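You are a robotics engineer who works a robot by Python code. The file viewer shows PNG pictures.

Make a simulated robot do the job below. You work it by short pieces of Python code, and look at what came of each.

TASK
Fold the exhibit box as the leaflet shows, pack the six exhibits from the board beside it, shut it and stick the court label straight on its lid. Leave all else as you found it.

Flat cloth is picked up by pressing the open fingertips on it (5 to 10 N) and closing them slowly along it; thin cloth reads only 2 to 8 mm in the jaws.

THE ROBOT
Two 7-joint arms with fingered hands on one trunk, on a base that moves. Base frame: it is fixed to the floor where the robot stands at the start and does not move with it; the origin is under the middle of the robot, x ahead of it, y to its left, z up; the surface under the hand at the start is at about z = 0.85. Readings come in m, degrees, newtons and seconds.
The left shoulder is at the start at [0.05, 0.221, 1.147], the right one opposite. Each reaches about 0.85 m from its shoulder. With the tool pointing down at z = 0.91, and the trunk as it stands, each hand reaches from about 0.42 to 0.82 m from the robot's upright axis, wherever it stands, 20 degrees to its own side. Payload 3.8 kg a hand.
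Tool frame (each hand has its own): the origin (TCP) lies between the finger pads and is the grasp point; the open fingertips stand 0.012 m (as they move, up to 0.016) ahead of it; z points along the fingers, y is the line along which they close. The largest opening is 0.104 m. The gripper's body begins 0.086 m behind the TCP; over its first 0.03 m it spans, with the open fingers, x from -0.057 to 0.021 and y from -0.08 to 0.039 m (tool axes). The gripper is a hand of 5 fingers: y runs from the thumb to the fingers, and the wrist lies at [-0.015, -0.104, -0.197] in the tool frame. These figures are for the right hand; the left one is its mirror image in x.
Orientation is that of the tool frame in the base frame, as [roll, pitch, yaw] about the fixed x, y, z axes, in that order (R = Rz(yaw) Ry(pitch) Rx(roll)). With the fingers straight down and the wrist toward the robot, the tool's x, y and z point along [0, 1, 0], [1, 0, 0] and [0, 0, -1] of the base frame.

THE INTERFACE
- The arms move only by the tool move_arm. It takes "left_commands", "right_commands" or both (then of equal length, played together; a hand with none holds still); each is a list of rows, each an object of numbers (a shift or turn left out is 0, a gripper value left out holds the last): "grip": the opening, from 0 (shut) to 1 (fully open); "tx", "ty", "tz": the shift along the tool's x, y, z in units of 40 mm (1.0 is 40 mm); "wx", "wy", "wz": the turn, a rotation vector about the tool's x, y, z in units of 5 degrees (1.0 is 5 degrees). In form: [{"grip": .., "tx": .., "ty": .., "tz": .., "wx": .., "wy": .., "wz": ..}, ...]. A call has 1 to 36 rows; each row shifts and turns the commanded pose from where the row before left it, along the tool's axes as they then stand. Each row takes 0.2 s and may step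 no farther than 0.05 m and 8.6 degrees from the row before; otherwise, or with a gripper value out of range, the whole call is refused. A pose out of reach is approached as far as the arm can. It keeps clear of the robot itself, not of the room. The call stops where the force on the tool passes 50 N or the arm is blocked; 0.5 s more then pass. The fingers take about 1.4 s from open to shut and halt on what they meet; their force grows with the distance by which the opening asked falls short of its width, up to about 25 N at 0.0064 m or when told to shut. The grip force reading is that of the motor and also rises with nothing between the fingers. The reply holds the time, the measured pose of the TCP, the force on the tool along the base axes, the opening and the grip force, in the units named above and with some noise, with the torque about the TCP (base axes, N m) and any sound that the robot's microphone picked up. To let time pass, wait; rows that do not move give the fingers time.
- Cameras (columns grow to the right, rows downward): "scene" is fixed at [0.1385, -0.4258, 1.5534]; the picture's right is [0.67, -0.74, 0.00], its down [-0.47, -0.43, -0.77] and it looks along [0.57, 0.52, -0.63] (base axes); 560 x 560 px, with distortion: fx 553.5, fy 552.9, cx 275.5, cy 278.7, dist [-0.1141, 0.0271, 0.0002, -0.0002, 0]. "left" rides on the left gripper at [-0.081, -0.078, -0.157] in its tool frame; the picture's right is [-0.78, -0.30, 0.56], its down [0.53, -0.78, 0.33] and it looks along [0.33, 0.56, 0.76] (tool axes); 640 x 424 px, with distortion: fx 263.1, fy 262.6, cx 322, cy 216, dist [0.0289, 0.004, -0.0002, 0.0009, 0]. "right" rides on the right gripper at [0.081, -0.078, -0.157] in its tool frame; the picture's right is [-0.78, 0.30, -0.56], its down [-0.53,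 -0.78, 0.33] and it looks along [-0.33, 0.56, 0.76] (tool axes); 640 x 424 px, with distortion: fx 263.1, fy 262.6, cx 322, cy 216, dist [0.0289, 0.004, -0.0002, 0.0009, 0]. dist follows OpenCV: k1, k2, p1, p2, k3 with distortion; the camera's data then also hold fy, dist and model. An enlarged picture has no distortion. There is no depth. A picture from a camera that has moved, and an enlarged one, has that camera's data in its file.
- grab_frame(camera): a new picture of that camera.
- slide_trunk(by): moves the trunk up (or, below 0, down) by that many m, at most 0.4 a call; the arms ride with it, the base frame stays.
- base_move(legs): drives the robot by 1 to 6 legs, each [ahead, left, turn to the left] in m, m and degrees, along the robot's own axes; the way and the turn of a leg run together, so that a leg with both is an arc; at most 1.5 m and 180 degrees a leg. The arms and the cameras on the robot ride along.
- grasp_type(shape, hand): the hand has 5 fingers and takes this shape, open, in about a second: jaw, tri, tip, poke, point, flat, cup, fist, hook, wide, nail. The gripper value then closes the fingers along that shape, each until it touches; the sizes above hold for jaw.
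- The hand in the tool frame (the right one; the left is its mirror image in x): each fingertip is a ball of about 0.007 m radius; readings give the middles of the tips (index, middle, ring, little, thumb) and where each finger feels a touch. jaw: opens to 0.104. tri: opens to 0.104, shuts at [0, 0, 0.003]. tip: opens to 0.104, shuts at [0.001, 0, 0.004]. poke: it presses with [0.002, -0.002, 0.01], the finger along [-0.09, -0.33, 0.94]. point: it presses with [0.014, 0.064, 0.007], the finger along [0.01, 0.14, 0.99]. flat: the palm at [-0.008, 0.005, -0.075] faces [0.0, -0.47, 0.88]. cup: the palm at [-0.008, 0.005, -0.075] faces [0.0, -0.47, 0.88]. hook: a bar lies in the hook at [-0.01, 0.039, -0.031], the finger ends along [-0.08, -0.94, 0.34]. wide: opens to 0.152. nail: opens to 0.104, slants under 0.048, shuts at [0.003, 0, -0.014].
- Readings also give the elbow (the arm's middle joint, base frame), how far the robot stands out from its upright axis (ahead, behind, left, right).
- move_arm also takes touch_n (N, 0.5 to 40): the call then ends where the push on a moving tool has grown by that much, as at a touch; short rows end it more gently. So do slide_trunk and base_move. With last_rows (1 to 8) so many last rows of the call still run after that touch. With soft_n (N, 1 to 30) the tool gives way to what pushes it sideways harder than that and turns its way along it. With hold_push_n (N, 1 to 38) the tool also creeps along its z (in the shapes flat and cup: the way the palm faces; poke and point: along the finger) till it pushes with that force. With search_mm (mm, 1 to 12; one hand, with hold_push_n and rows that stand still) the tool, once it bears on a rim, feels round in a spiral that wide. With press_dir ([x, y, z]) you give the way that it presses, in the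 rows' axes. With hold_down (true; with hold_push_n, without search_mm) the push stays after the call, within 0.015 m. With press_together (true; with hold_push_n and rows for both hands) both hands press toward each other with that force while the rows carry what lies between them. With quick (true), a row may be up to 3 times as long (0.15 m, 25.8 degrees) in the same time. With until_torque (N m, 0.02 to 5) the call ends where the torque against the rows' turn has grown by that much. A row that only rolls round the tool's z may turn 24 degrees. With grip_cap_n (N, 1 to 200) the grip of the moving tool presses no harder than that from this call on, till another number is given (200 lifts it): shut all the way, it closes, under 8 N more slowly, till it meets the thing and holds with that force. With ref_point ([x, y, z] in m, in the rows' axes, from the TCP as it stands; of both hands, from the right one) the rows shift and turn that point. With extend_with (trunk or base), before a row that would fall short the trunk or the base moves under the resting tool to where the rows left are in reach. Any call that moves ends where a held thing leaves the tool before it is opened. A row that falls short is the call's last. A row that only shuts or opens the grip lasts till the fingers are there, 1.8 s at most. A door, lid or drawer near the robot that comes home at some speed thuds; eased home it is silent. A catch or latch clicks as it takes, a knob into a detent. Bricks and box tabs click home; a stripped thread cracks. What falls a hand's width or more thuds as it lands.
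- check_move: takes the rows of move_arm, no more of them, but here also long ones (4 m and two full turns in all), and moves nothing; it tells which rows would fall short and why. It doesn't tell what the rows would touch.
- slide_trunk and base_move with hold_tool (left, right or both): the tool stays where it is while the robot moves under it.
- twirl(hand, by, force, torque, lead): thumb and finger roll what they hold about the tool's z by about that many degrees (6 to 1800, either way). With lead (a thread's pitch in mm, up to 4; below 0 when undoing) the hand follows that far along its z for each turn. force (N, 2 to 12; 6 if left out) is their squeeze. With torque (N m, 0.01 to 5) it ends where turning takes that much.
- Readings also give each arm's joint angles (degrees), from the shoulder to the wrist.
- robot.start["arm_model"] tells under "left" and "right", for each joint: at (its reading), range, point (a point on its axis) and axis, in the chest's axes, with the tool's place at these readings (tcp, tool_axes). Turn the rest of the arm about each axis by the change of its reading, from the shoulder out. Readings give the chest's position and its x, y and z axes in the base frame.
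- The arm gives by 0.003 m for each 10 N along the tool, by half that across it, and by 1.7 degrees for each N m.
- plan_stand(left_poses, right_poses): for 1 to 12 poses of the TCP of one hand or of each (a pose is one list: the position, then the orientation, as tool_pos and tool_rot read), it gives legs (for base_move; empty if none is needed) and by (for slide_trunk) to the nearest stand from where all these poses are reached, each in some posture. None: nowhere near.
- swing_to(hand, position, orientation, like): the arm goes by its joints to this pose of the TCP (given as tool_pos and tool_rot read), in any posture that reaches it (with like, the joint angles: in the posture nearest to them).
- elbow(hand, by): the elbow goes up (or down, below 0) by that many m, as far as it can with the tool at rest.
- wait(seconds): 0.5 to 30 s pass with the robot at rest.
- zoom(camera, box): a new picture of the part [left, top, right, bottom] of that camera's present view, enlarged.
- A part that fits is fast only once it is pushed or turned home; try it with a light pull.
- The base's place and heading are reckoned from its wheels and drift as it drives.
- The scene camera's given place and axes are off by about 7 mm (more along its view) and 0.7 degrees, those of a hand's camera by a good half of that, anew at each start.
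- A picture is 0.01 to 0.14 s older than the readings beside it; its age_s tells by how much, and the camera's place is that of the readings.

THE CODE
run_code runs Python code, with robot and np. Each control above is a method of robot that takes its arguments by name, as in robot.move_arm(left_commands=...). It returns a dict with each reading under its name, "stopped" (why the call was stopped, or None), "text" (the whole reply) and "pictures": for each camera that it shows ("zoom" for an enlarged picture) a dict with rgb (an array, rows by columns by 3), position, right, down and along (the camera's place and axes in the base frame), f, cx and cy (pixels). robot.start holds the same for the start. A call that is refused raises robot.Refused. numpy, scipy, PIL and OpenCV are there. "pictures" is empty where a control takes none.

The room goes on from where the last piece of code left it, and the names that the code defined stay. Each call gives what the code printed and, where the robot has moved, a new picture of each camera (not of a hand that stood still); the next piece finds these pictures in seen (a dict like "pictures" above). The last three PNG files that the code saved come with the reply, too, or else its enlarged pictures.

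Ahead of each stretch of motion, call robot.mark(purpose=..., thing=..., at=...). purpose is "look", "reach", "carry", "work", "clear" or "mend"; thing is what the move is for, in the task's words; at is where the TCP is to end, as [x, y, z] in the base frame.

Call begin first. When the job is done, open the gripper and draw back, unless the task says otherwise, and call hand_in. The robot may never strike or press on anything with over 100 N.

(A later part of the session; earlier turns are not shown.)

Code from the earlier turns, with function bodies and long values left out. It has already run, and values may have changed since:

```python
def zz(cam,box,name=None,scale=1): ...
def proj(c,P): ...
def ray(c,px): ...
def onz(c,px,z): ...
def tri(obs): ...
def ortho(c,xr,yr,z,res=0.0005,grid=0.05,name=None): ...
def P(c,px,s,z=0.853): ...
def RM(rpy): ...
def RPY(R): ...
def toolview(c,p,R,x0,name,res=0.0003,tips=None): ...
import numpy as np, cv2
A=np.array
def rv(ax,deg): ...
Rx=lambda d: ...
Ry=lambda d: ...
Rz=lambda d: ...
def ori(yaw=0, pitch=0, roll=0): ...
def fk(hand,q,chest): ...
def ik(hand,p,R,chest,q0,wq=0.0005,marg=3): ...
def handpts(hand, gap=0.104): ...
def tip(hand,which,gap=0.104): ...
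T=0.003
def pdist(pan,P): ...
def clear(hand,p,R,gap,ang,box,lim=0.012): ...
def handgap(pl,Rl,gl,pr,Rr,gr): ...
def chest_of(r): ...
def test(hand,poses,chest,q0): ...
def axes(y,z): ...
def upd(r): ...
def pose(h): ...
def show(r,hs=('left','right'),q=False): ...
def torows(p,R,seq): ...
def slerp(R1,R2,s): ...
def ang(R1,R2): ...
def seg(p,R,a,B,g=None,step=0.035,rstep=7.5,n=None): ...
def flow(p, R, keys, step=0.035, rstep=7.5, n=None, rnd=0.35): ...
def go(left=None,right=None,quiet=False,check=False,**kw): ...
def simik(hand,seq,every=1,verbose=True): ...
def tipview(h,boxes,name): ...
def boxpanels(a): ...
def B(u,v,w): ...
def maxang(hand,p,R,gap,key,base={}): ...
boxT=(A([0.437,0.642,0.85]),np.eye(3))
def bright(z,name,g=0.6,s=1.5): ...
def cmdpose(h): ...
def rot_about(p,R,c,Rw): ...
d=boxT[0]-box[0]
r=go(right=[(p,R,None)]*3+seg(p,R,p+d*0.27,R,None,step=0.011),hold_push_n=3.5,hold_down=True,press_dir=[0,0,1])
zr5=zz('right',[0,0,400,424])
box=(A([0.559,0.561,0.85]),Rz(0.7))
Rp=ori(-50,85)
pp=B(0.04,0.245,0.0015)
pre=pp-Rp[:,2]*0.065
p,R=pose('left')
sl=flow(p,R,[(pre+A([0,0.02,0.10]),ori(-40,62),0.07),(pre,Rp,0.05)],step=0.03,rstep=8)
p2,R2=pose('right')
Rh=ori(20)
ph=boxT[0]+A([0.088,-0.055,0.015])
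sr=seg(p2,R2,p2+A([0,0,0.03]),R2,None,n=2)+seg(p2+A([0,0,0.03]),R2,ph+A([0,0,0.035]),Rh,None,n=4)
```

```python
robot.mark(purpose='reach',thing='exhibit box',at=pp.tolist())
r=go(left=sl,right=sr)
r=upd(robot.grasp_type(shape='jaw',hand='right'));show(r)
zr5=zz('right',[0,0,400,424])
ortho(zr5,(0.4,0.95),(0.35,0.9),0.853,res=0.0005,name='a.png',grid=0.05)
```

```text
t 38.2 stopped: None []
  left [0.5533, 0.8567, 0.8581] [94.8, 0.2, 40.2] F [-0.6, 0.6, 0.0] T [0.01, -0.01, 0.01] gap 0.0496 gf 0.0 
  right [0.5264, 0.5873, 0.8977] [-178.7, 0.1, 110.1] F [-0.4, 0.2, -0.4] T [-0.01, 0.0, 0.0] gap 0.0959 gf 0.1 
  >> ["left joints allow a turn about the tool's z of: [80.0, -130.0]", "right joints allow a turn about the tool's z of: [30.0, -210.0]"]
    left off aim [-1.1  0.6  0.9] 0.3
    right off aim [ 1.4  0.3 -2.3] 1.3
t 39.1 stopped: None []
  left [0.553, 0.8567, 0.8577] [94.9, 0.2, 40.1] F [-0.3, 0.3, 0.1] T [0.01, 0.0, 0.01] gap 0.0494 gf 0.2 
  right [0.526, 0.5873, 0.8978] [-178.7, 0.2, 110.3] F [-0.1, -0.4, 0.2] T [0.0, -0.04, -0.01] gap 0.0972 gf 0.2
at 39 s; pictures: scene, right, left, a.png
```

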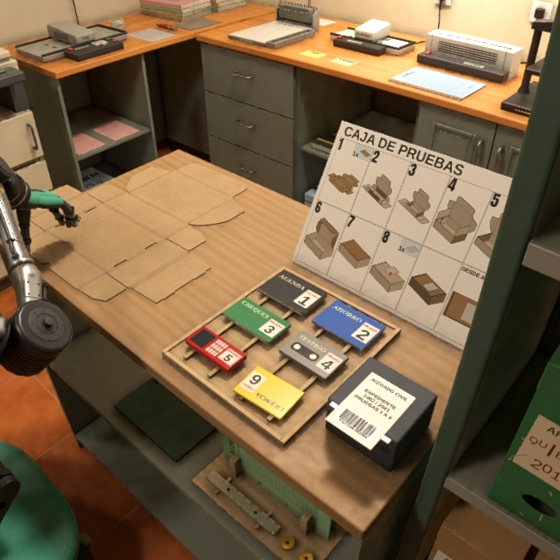

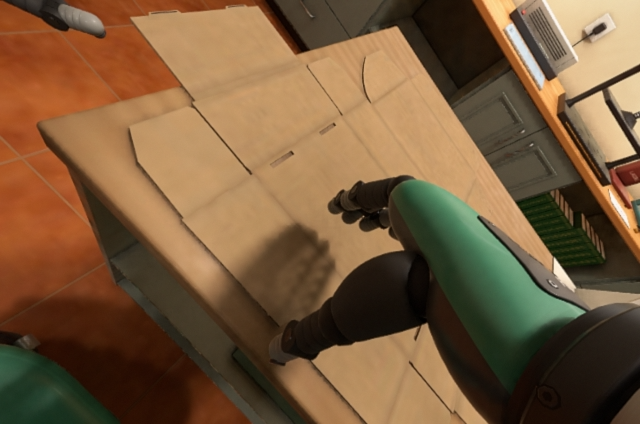

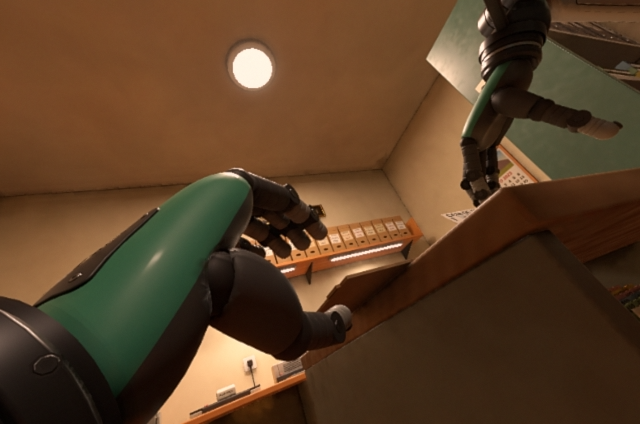

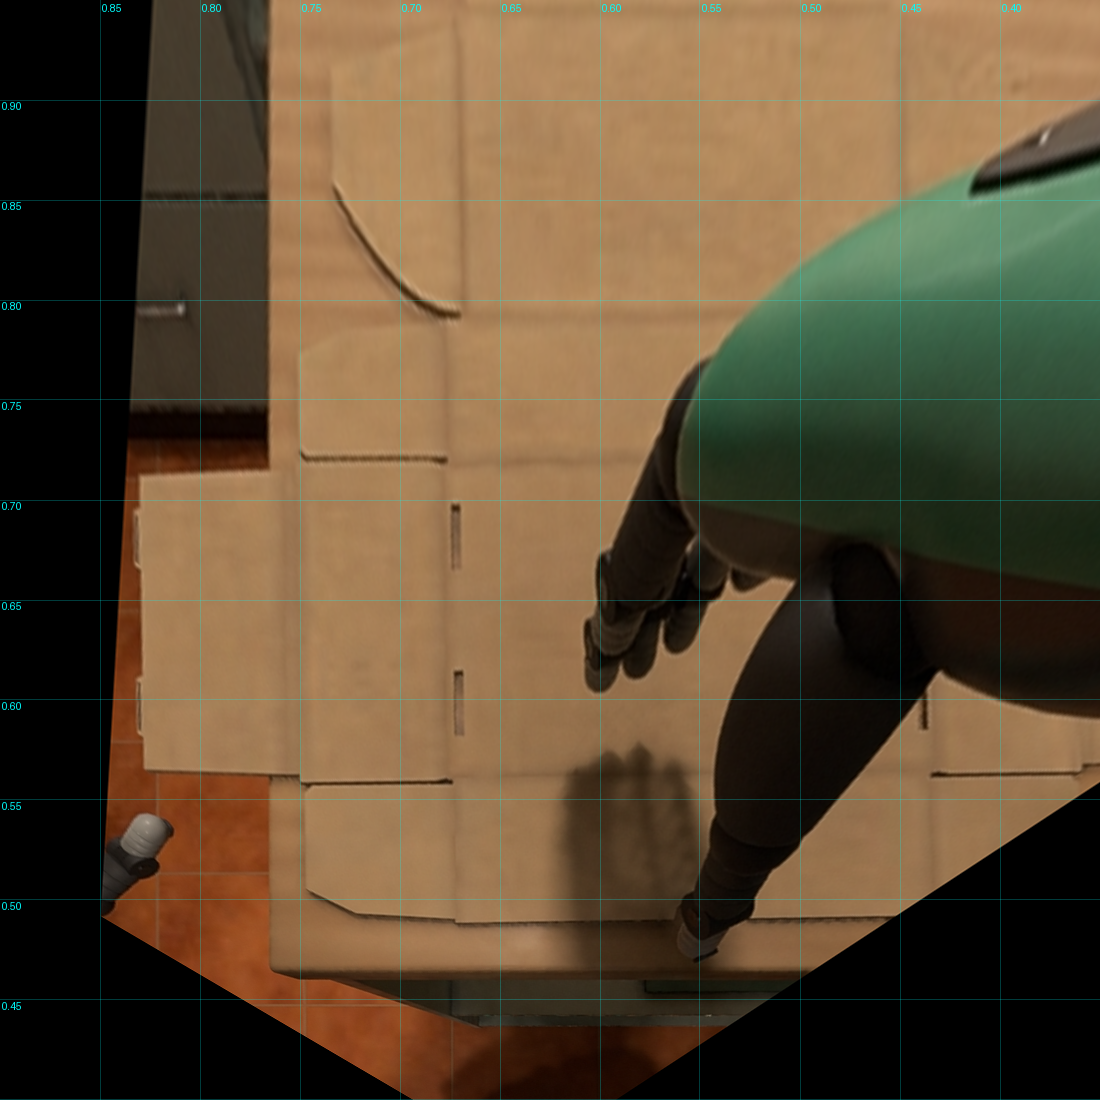

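```python
box=(A([0.565,0.557,0.85]),Rz(0.7))
pp=B(0.04,0.245,0.0015)
p,R=pose('left')
r=go(left=seg(p,R,pp,Rp,0.03,step=0.02)+[(pp,Rp,0.0)])
print(r['left_fingertips'])
```

```text
t 42.1 stopped: None [('left_touch', [[-0.0079, 0.0, 0.0048], [0.0115, -0.0006, 0.0036], [0.0274, -0.0022, 0.0013], None, [0.0001, -0.0035, 0.0016]])]
  left [0.6035, 0.8009, 0.8519] [94.8, -0.3, 40.1] F [1.3, 0.6, 2.8] T [-0.06, -0.02, 0.0] gap 0.0002 gf 25.2 
  right [0.526, 0.5872, 0.8978] [-178.7, 0.1, 110.3] F [-0.7, -0.3, 0.0] T [0.01, 0.04, 0.05] gap 0.1038 gf 0.1 
  >> ["left joints allow a turn about the tool's z of: [80.0, -120.0]"]
    left off aim [ 1.5 -1.6  0.4] 0.4
[[-0.0074, 0.0037, 0.0044], [0.0109, 0.0046, 0.0029], [0.027, 0.0035, 0.0013], [0.0427, 0.0026, -0.0125], [-0.0001, -0.0081, 0.0026]]
at 42 s; pictures: scene, right, left
```

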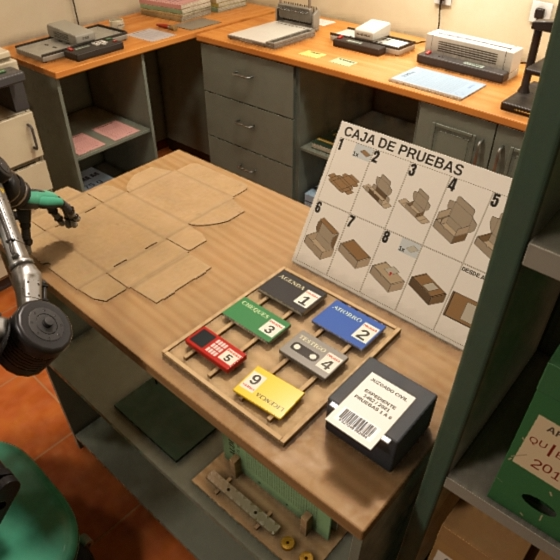

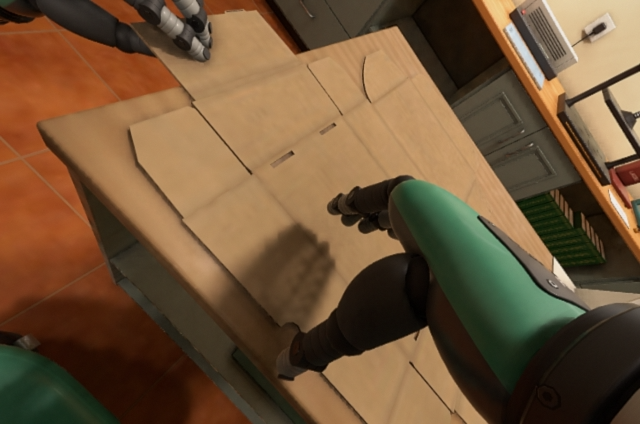

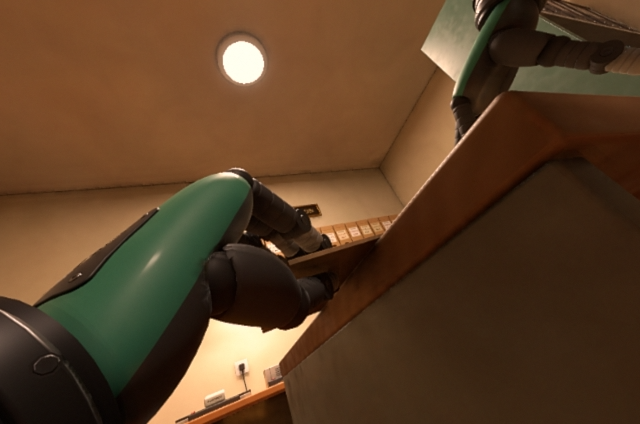

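```python
boxT=(A([0.437,0.640,0.85]),np.eye(3))
p,R=pose('left');rel_p=box[1].T@(p-box[0]);rel_R=box[1].T@R
pT=boxT[0]+rel_p+A([0,0,0.003]);RT=rel_R
robot.mark(purpose='carry',thing='exhibit box',at=pT.tolist())
r=go(left=flow(p,R,[(p+(pT-p)*0.05+A([0,0,0.003]),R,None),(pT,RT,None)],step=0.016))
zr5=zz('right',[0,0,400,424])
ortho(zr5,(0.3,0.85),(0.4,0.95),0.853,res=0.0005,name='a.png',grid=0.05)
```

```text
t 44.7 stopped: None [('left_touch', [[-0.0088, -0.0002, 0.0058], [0.0088, -0.0011, 0.0038], [0.0269, -0.0027, 0.0009], None, [-0.0011, -0.0048, 0.002]])]
  left [0.4779, 0.8854, 0.8551] [95.0, 0.0, 39.3] F [0.4, -0.3, -0.1] T [0.03, -0.14, 0.01] gap 0.0002 gf 25.1 
  right [0.5259, 0.5874, 0.898] [-178.7, 0.1, 110.3] F [-0.1, -0.4, -0.6] T [0.03, -0.01, 0.03] gap 0.1038 gf 0.0 
  >> ["left joints allow a turn about the tool's z of: [80.0, -130.0]"]
    left off aim [-0.6  2.   0.2] 0.4
at 45 s; pictures: scene, left, a.png
```

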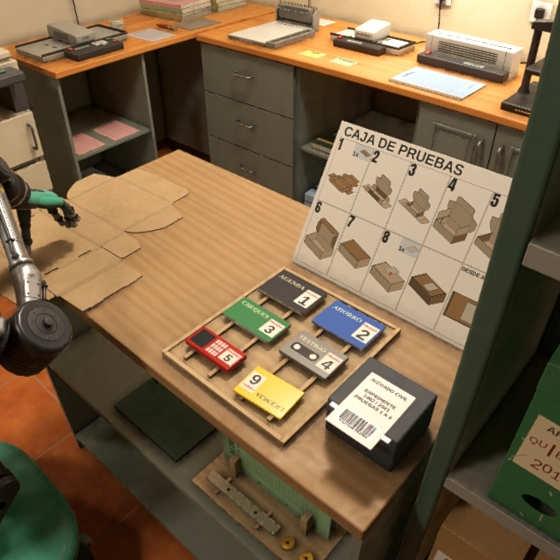

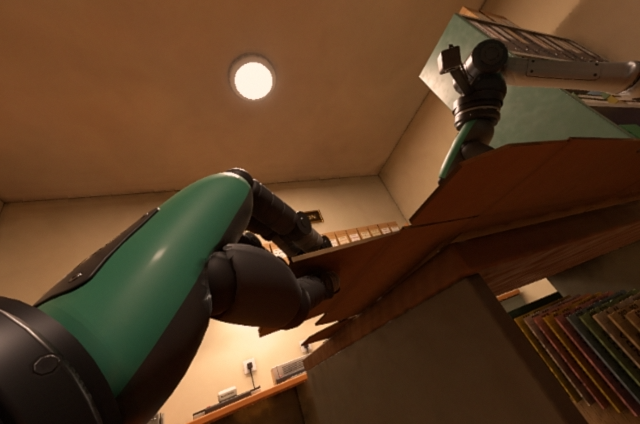

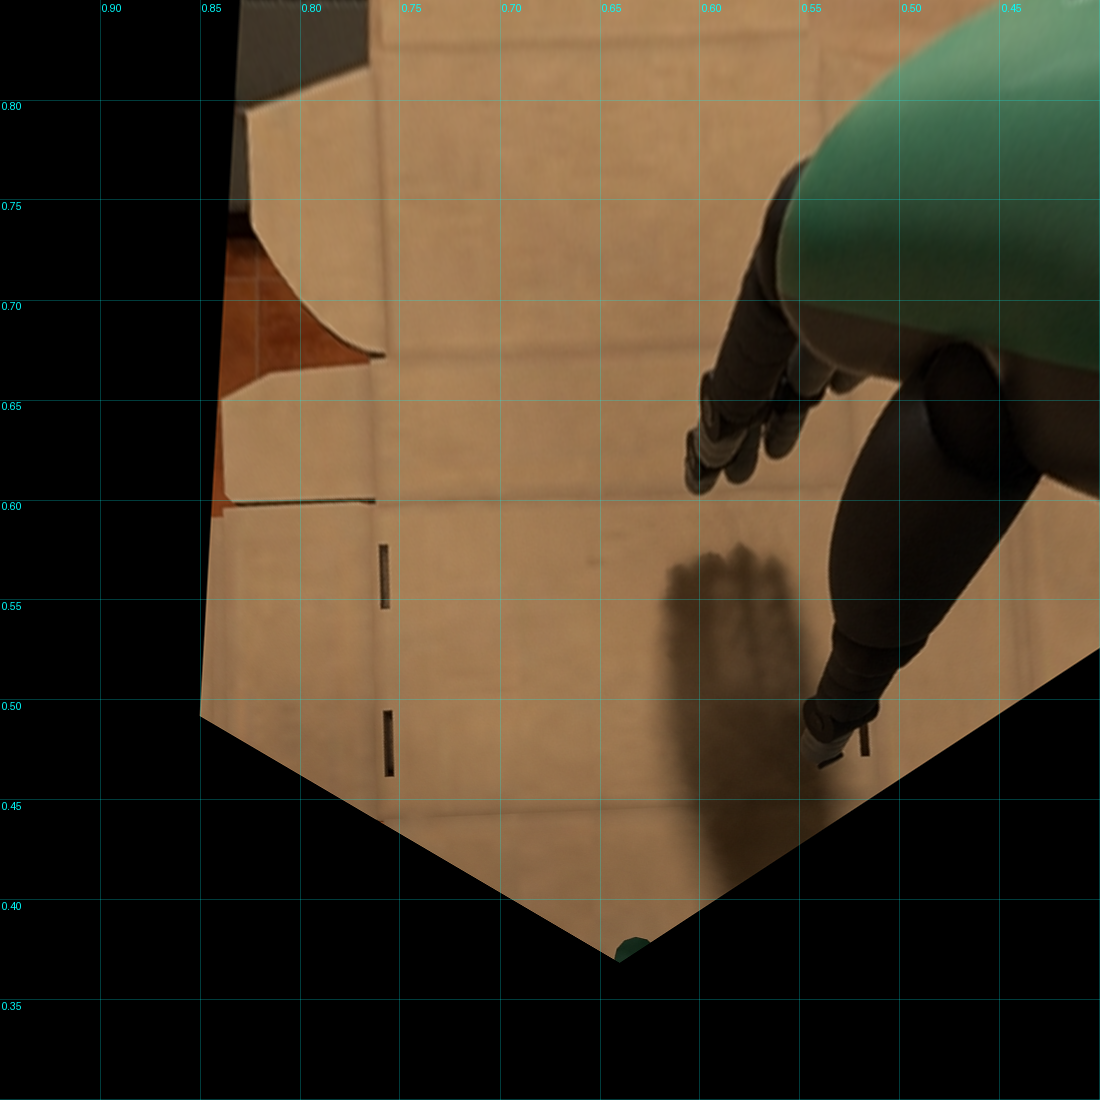

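```python
z=zz('scene',[0,160,200,330]);ortho(z,(0.38,0.95),(0.3,0.9),0.853,res=0.0005,name='a.png',grid=0.05)
bright(zz('left',[250,110,640,400]),'b.png')
```

```text
at 45 s; pictures: a.png, b.png
```

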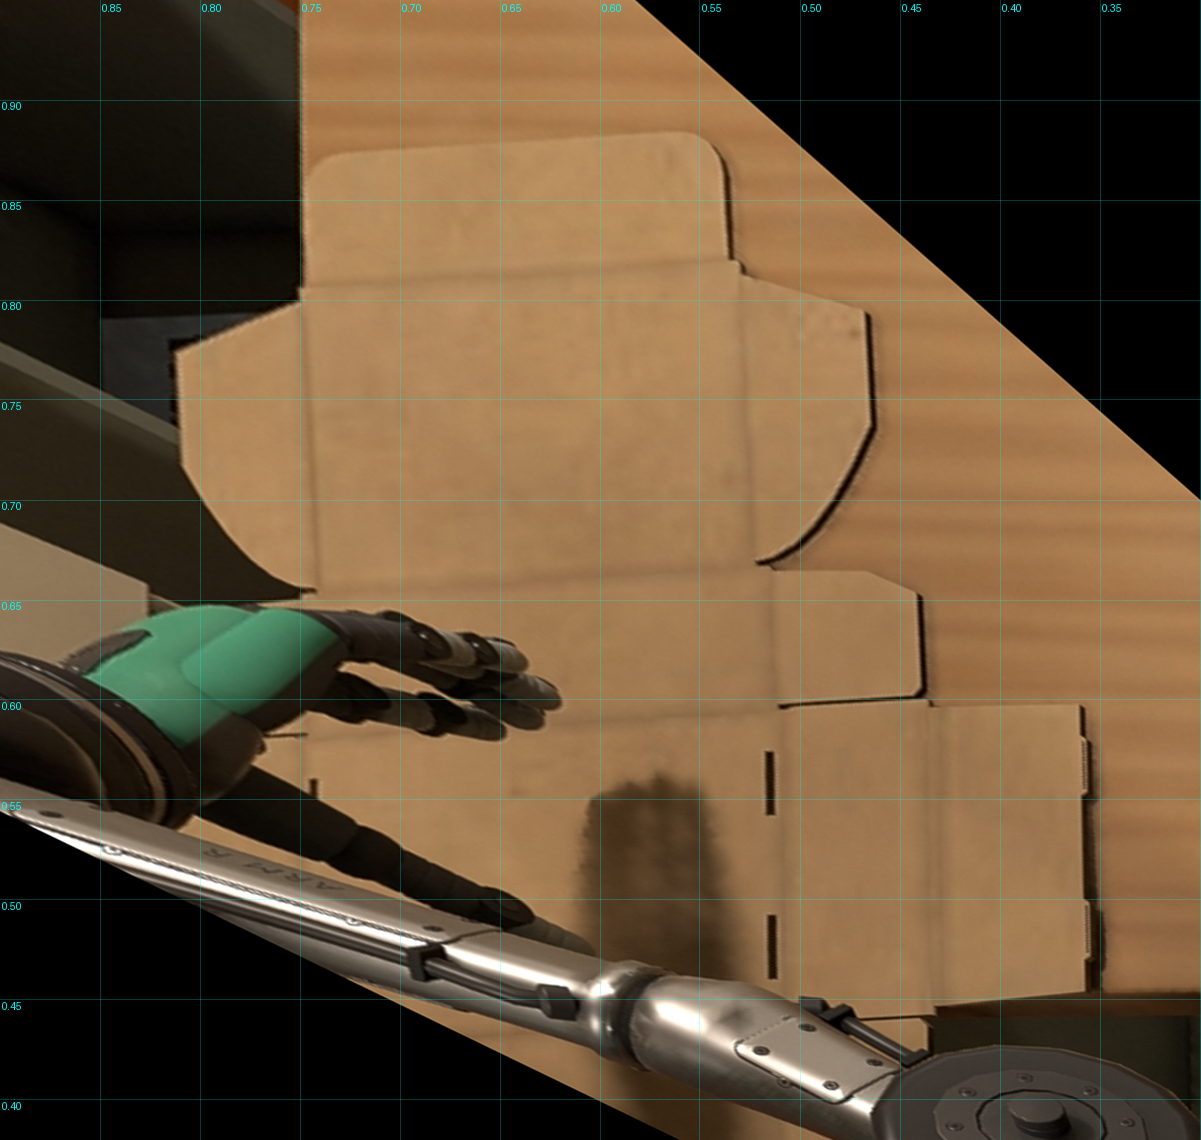

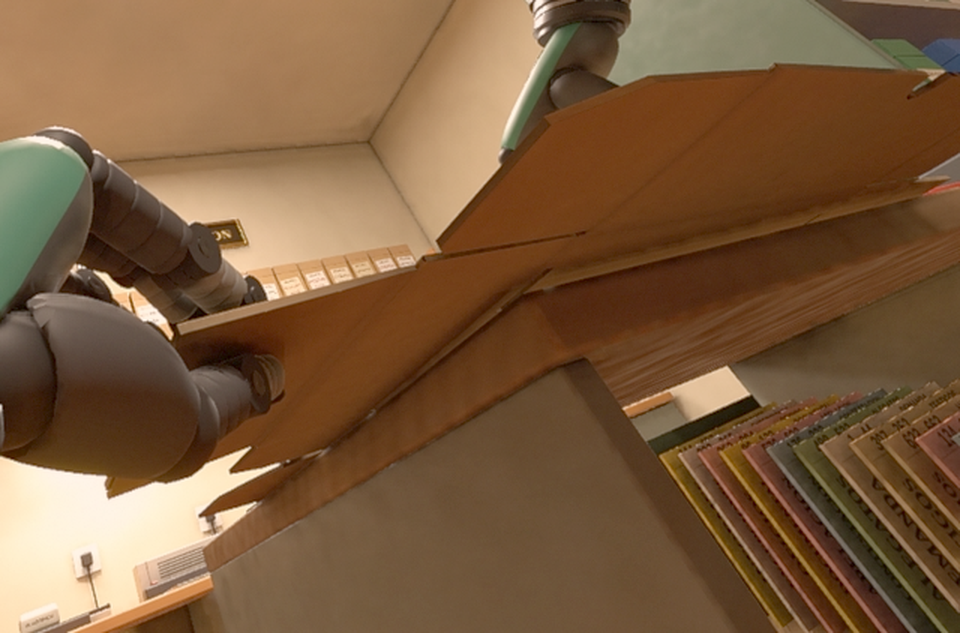

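```python
p,R=pose('left')
r=go(left=seg(p,R,p+A([0,0.007,-0.001]),Rz(-3.8)@R,None,n=5))
z=zz('scene',[0,160,200,330]);ortho(z,(0.38,0.95),(0.3,0.9),0.853,res=0.0005,name='a.png',grid=0.05)
zr5=zz('right',[0,0,400,424])
ortho(zr5,(0.3,0.85),(0.4,0.95),0.853,res=0.0005,name='b.png',grid=0.05)
```

```text
t 45.9 stopped: None [('left_touch', [[-0.0069, 0.0, 0.0049], [0.0114, -0.002, 0.0037], [0.0274, -0.0023, -0.0005], None, [-0.0001, -0.0042, 0.0016]])]
  left [0.4787, 0.8922, 0.8541] [95.3, -0.3, 35.7] F [-0.4, 0.7, 0.6] T [0.06, -0.11, 0.06] gap 0.0002 gf 24.8 
  right [0.5261, 0.5873, 0.8978] [-178.7, 0.1, 110.3] F [-0.3, 0.2, -0.7] T [-0.05, -0.02, -0.01] gap 0.1038 gf 0.0 
  >> ["left joints allow a turn about the tool's z of: [80.0, -130.0]"]
    left off aim [ 0.8 -0.2  0. ] 0.5
at 46 s; pictures: scene, left, a.png, b.png
```

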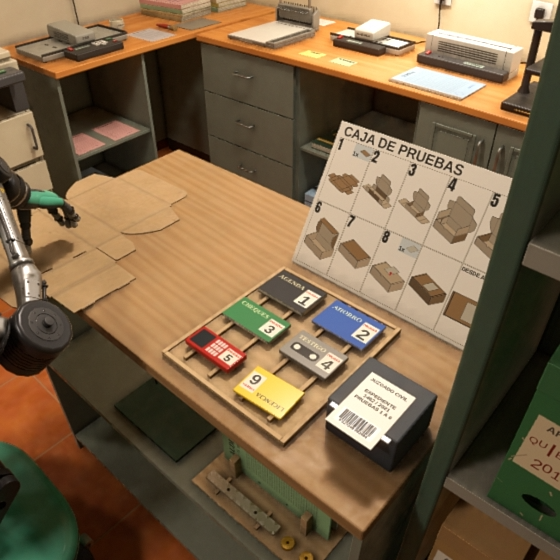

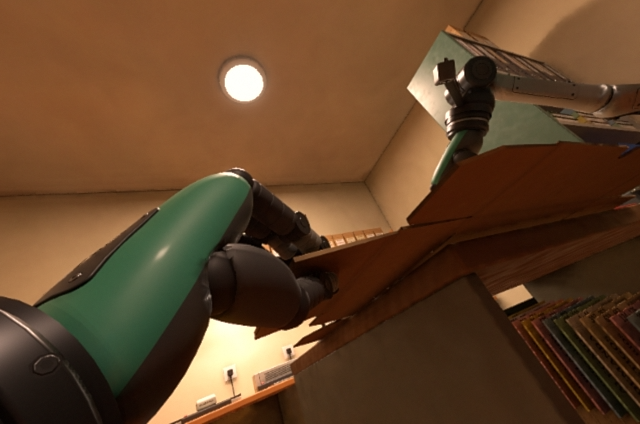

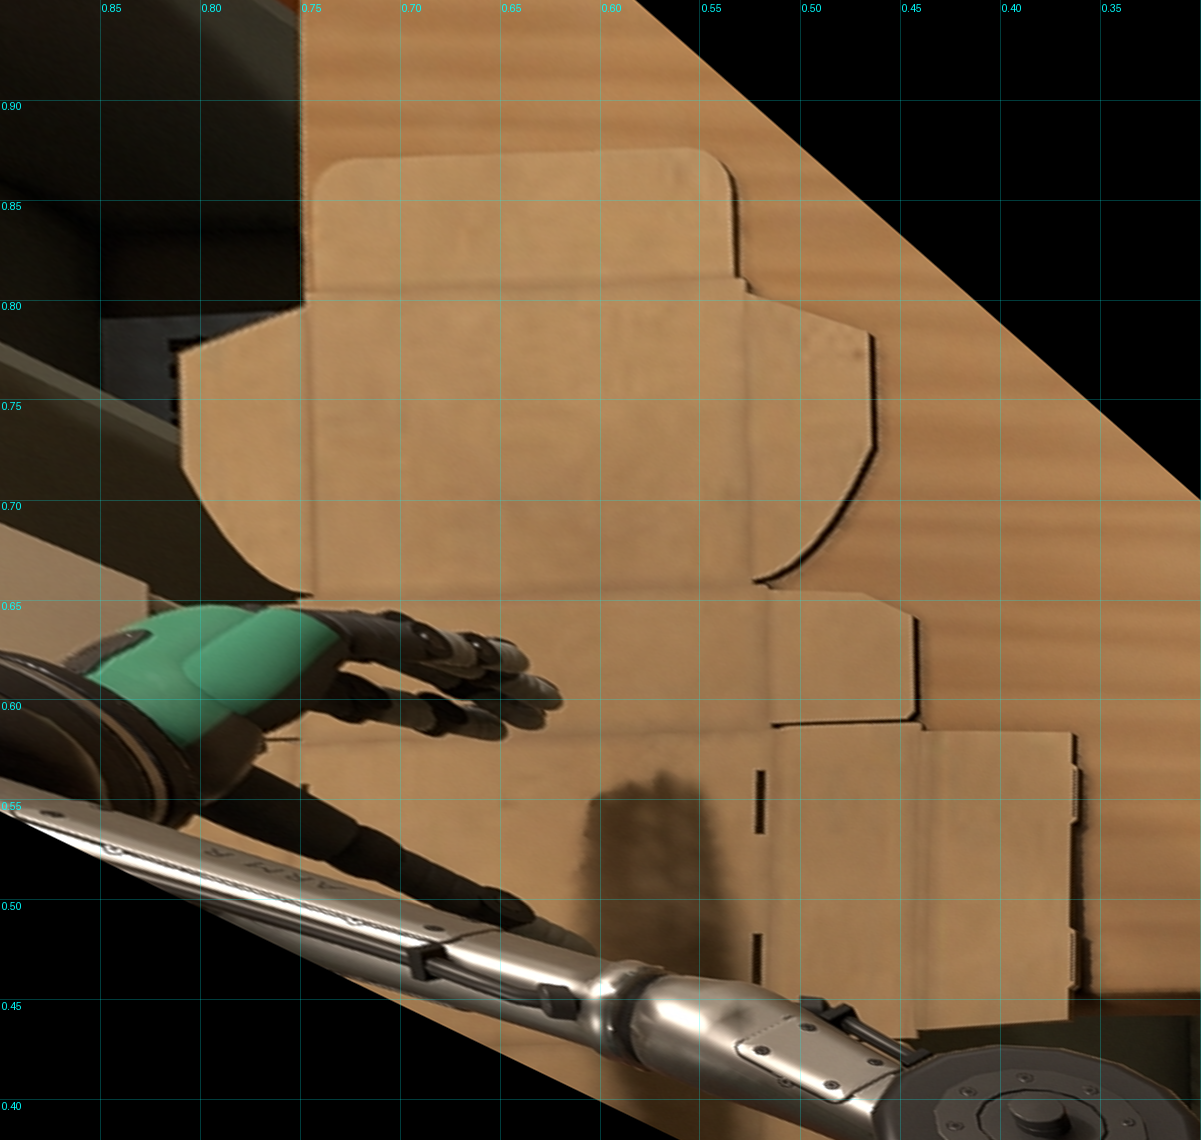

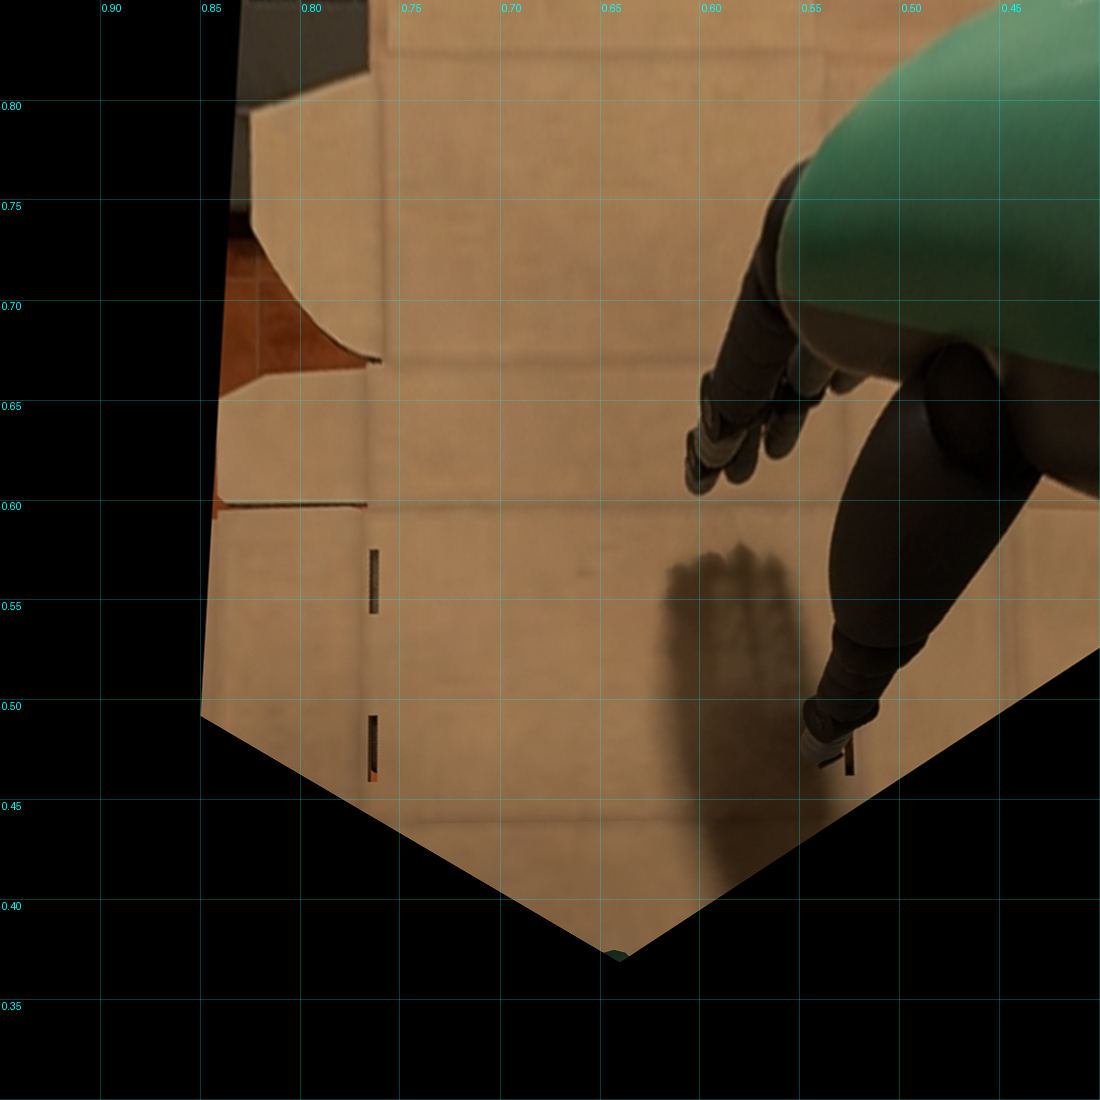

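```python
box=(A([0.435,0.646,0.85]),np.eye(3))
p,R=pose('left');p2,R2=pose('right')
Rh=ori(20);ph=B(0.09,-0.055,0.015)
robot.mark(purpose='reach',thing='exhibit box',at=ph.tolist())
r=go(left=seg(p,R,p+A([-0.006,0,-0.0015]),R,None,n=4),right=seg(p2,R2,ph+A([0,0,0.011]),Rh,0.035,n=5))
p2,R2=pose('right')
r=go(right=seg(p2,R2,ph+A([0,0,0.0]),Rh,0.035,n=3)+[(ph,Rh,0.035)]*3,hold_push_n=12,hold_down=True)
print(r['right_fingertips'])
zr5=zz('right',[0,0,400,424])
ortho(zr5,(0.3,0.85),(0.4,0.95),0.853,res=0.0005,name='b.png',grid=0.05)
```

```text
t 47.4 stopped: None [('left_touch', [[-0.0067, 0.0003, 0.0056], [0.0117, -0.002, 0.0026], [0.0273, -0.0029, -0.0001], None, [-0.0004, -0.0042, 0.0017]])]
  left [0.4742, 0.8925, 0.8533] [95.3, -0.2, 35.4] F [0.6, 0.8, -0.6] T [0.01, -0.11, 0.04] gap 0.0002 gf 25.1 
  right [0.5225, 0.5909, 0.8758] [-179.9, -0.5, 110.4] F [-0.2, 0.5, 0.1] T [0.0, 0.01, -0.01] gap 0.0396 gf 15.2 
  >> ["left joints allow a turn about the tool's z of: [80.0, -130.0]", "right joints allow a turn about the tool's z of: [40.0, -220.0]"]
    left off aim [1.5 0.3 0.7] 0.3
    right off aim [-2.5 -0.1 -0.2] 0.6
t 49.1 stopped: None [('left_touch', [[-0.0068, -0.0007, 0.0046], [0.0112, -0.0008, 0.0042], [0.0279, -0.0024, 0.0012], None, [0.0002, -0.0041, 0.002]]), ('right_touch', [[0.01, 0.026, 0.0114], None, None, None, [0.0039, -0.0276, 0.0119]])]
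  left [0.4739, 0.8925, 0.8535] [95.2, -0.4, 35.6] F [0.7, 0.9, -0.7] T [0.03, -0.14, 0.08] gap 0.0002 gf 24.4 
  right [0.5276, 0.5903, 0.8647] [179.9, 0.0, 109.7] F [1.2, -0.7, 12.6] T [0.01, 0.08, 0.0] gap 0.0355 gf 0.1 
  >> ["right joints allow a turn about the tool's z of: [40.0, -220.0]"]
    right off aim [ 2.6 -0.7 -0.3] 0.3
[[0.006, 0.0249, 0.0041], [-0.0111, 0.0247, 0.0037], [-0.0271, 0.025, 0.0002], [-0.043, 0.0279, -0.0115], [0.0, -0.0243, 0.0025]]
at 49 s; pictures: scene, right, left, b.png
```

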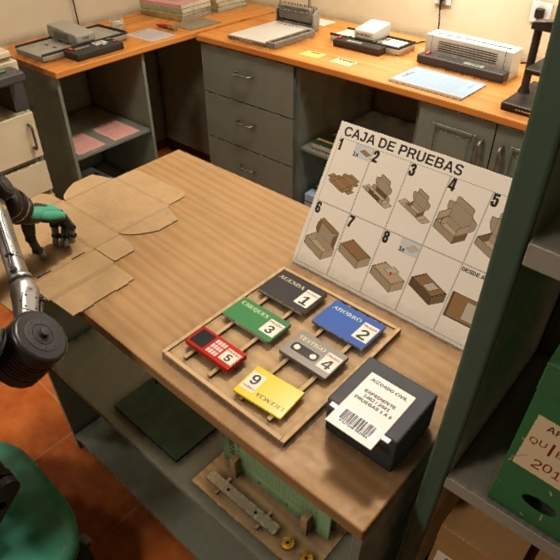

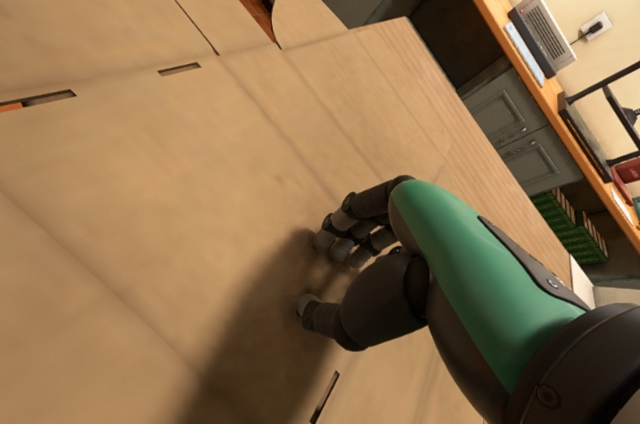

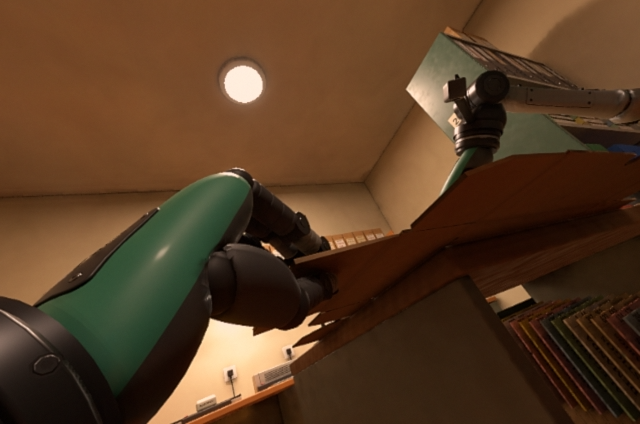

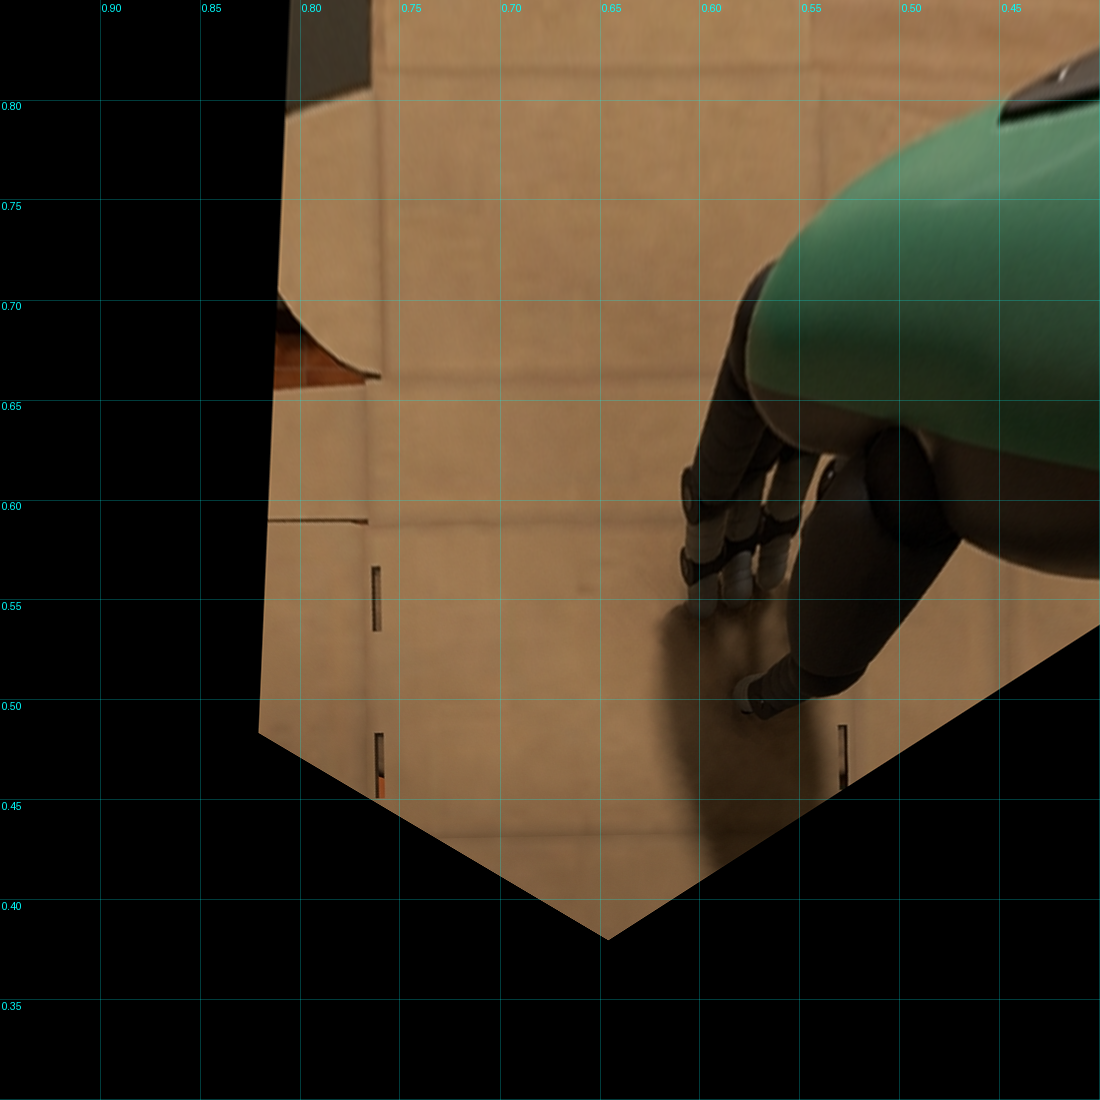

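```python
box=(A([0.435,0.6475,0.85]),Rz(0.7))
def at_tip(hand,which,gap,W,R): return W-R@tip(hand,which,gap)
def fw_pose(th,v=0.08,rho=0.052,gap=0.045):
    t=np.radians(th);d=A([-np.cos(t),0,np.sin(t)]);n=A([np.sin(t),0,np.cos(t)])
    c=A([0,v,T/2])+rho*d-0.0085*n
    R=ori(-55,np.interp(th,[-15,20,110],[72,68,38]))
    return at_tip('left','thumb',gap,B(*c),R),R,gap
p,R=pose('left')
s0=fw_pose(-12)
app=[(p,R,0.045)]+flow(p,R,[(p+A([-0.10,-0.03,0.004]),ori(-55,80),0.045),s0],step=0.028)
arc=[fw_pose(t) for t in np.arange(0,111,10)]
pr,Rr=pose('right')
for s in app:print(np.round(s[0],3),clear('left',*s,{},box,0.01),round(handgap(*s,pr,Rr,0.035),3))
for t,s in zip(np.arange(0,111,10),arc):print(t,clear('left',*s,{'front':t},box,0.01),round(handgap(*s,pr,Rr,0.035),3))
simik('left',app+arc,3)
go(left=app+arc,check=True);
```

```text
[0.474 0.892 0.854] {} 0.258
[0.448 0.885 0.855] {} 0.247
[0.421 0.877 0.856] {} 0.239
[0.397 0.868 0.857] {} 0.232
[0.382 0.852 0.858] {} 0.22
[0.378 0.83  0.858] {} 0.202
[0.38  0.803 0.859] {'frontearL': (8, (0, -31, -20))} 0.181
[0.383 0.775 0.86 ] {'frontearL': (3, (0, -32, -37))} 0.161
[0.386 0.748 0.86 ] {'front': (5, (0, -32, -26)), 'frontearL': (-1, (0, -32, -42))} 0.143
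[0.389 0.721 0.861] {'front': (-7, (0, -32, -48)), 'frontearL': (-5, (0, -32, -48))} 0.128
0 {'front': (-10, (0, -32, -31)), 'frontearL': (-3, (0, -32, -42))} 0.119
10 {'front': (-10, (0, -32, -31)), 'frontearL': (-3, (0, -32, -42))} 0.111
20 {'front': (-7, (0, -32, -31)), 'frontearL': (-1, (0, -32, -42))} 0.103
30 {'front': (-5, (0, -32, -31)), 'frontearL': (1, (0, -32, -42))} 0.094
40 {'front': (-3, (0, -32, -31)), 'frontearL': (3, (0, -32, -42))} 0.084
50 {'front': (-1, (0, -32, -31)), 'frontearL': (6, (0, -32, -42))} 0.074
60 {'front': (0, (0, -30, 2)), 'frontearL': (9, (0, -32, -42))} 0.066
70 {'front': (0, (0, -30, 2))} 0.058
80 {'front': (0, (0, -30, 2))} 0.053
90 {'front': (0, (0, -30, 2))} 0.05
100 {'front': (0, (0, -30, 2))} 0.05
110 {'front': (0, (0, -30, 2))} 0.052
0 [   1.   14.   34.   75.  137.  -98. -101.] err 0.000 0.0 [0.12 0.88 0.87]
3 [ -16.    9.   37.   92.  139.  -96. -100.] err 0.000 0.0 [0.04 0.86 0.88]
6 [ -25.    5.   31.  106.  135.  -88. -103.] err 0.000 0.0 [-0.01  0.83  0.89]
9 [ -31.    4.   19.  117.  128.  -74. -106.] err 0.000 0.0 [-0.03  0.82  0.91]
12 [ -34.    6.   20.  125.  125.  -69. -100.] err 0.000 0.0 [-0.04  0.83  0.92]
15 [-34.  10.  22. 135. 114. -62. -85.] err 0.000 0.0 [-0.04  0.85  0.92]
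18 [-28.  18.  21. 139. 100. -57. -67.] err 0.000 0.0 [-0.01  0.89  0.91]
21 [-18.  28.  16. 139.  87. -57. -49.] err 0.000 0.0 [0.04 0.93 0.91]
every row is in reach
left fingertips at the last pose, as now bent (base frame): [[0.453, 0.702, 0.922], [0.467, 0.712, 0.923], [0.479, 0.724, 0.925], [0.487, 0.739, 0.934], [0.452, 0.714, 0.916]]
at 49 s; pictures: scene
```

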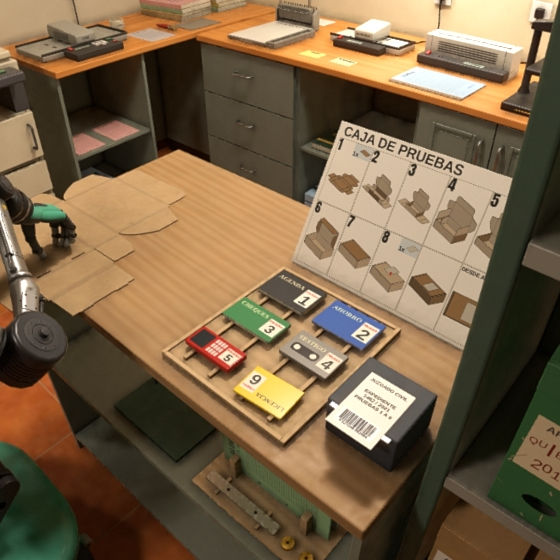

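```python
def fw_pose(th,v=0.072,rho=0.056,gap=0.045):
    t=np.radians(th);d=A([-np.cos(t),0,np.sin(t)]);n=A([np.sin(t),0,np.cos(t)])
    c=A([0,v,T/2])+rho*d-0.0085*n
    R=ori(-47,np.interp(th,[-15,20,110],[78,72,38]))
    return at_tip('left','thumb',gap,B(*c),R),R,gap
p,R=pose('left')
s0=fw_pose(-14)
app=[(p,R,0.045)]+flow(p,R,[(p+A([-0.10,-0.03,0.0]),ori(-52,82),0.045),s0],step=0.028)
ths=[-3,8,19,30,41,52,63,74,85,95,103,110];arc=[fw_pose(t) for t in ths]
for s in app:print(clear('left',*s,{},box,0.005),end='')
print([round(handgap(*s,pr,Rr,0.035),3) for s in arc])
c=robot.check_move(left_commands=torows(p,R,app+arc))['text'];print(c[:60])
assert c.startswith('every')
robot.mark(purpose='reach',thing='exhibit box, front wall',at=s0[0].tolist())
r=go(left=app)
robot.mark(purpose='work',thing='exhibit box, front wall',at=arc[-1][0].tolist())
r=go(left=arc+[arc[-1]]*2)
```

```text
{}{}{}{}{}{}{}{}{}{'front': (4, (0, -32, -37))}[np.float64(0.12), np.float64(0.111), np.float64(0.101), np.float64(0.09), np.float64(0.079), np.float64(0.067), np.float64(0.057), np.float64(0.049), np.float64(0.044), np.float64(0.043), np.float64(0.044), np.float64(0.046)]
left hand would fall short: row 19 (row 19: joint 4 at its e
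Traceback (most recent call last):
  File "code37", line 13, in <module>
    assert c.startswith('every')
           ~~~~~~~~~~~~^^^^^^^^^
AssertionError
at 49 s; pictures: scene
```

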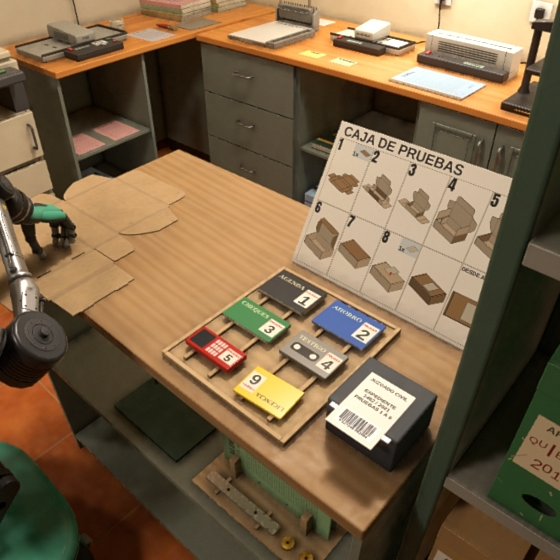

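```python
def fw_pose(th,v=0.074,rho=0.056,gap=0.045):
    t=np.radians(th);d=A([-np.cos(t),0,np.sin(t)]);n=A([np.sin(t),0,np.cos(t)])
    c=A([0,v,T/2])+rho*d-0.0085*n
    R=ori(np.interp(th,[10,70],[-48,-58]),np.interp(th,[-15,20,110],[78,72,42]))
    return at_tip('left','thumb',gap,B(*c),R),R,gap
def ok(left=None,right=None):
    n=max(len(left or []),len(right or []));a={}
    for h,s in(('left',left),('right',right)):
        if s:a[h+'_commands']=torows(*cmdpose(h),list(s)+[s[-1]]*(n-len(s)))
    c=robot.check_move(**a)['text']
    if not c.startswith('every'):print(c);return False
    return True
s0=fw_pose(-14)
app=[(p,R,0.045)]+flow(p,R,[(p+A([-0.10,-0.03,0.0]),ori(-52,82),0.045),s0],step=0.028)
arc=[fw_pose(t) for t in ths]
for t,s in zip(ths,arc):print(t,clear('left',*s,{'front':t},box,0.003))
assert ok(left=app+arc+[fw_pose(125)])
robot.mark(purpose='reach',thing='exhibit box, front wall',at=s0[0].tolist())
r=go(left=app)
robot.mark(purpose='work',thing='exhibit box, front wall',at=arc[-1][0].tolist())
r=go(left=arc+[arc[-1]]*2)
```

```text
-3 {'front': (-8, (0, -32, -26))}
8 {'front': (-5, (0, -32, -26))}
19 {'front': (-3, (0, -32, -26))}
30 {'front': (-2, (0, -32, -26))}
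41 {'front': (0, (0, -32, -26))}
52 {'front': (0, (0, -30, 2))}
63 {'front': (0, (0, -30, 2))}
74 {'front': (0, (0, -30, 2))}
85 {'front': (0, (0, -30, 2))}
95 {'front': (0, (0, -30, 2))}
103 {'front': (0, (0, -30, 2))}
110 {'front': (0, (0, -30, 2))}
t 53.1 stopped: None [('right_touch', [[0.0091, 0.0211, 0.0109], [-0.007, 0.0208, 0.0111], None, None, [0.0047, -0.0198, 0.0111]])]
  left [0.3818, 0.7165, 0.8596] [101.9, 0.2, 41.8] F [-0.1, 0.1, 0.3] T [0.01, -0.03, -0.02] gap 0.0436 gf 0.1 
  right [0.5267, 0.5927, 0.8644] [179.5, 0.0, 109.6] F [0.3, 0.3, 12.6] T [0.03, 0.06, -0.02] gap 0.0304 gf 0.5 
  >> ["left joints allow a turn about the tool's z of: [100.0, -90.0]"]
    left off aim [-2.9 -1.2  0.4] 0.4
t 56.3 stopped: None [('left_touch', [None, None, None, None, [0.0058, -0.0266, 0.0098]]), ('right_touch', [[0.0099, 0.0258, 0.0116], [-0.0067, 0.0224, 0.0122], None, None, [0.003, -0.0198, 0.0117]])]
  left [0.4556, 0.7037, 0.9308] [138.0, 0.3, 31.9] F [-3.5, 0.2, 0.8] T [0.05, 0.1, 0.04] gap 0.0414 gf 0.0 
  right [0.5279, 0.592, 0.8642] [179.3, 0.1, 109.4] F [4.2, 1.0, 13.5] T [0.04, -0.01, -0.1] gap 0.031 gf 1.0 
  >> ["left joints allow a turn about the tool's z of: [180.0, -20.0]"]
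    left off aim [-0.6 -0.3  2.4] 0.3
at 56 s; pictures: scene, right, left
```

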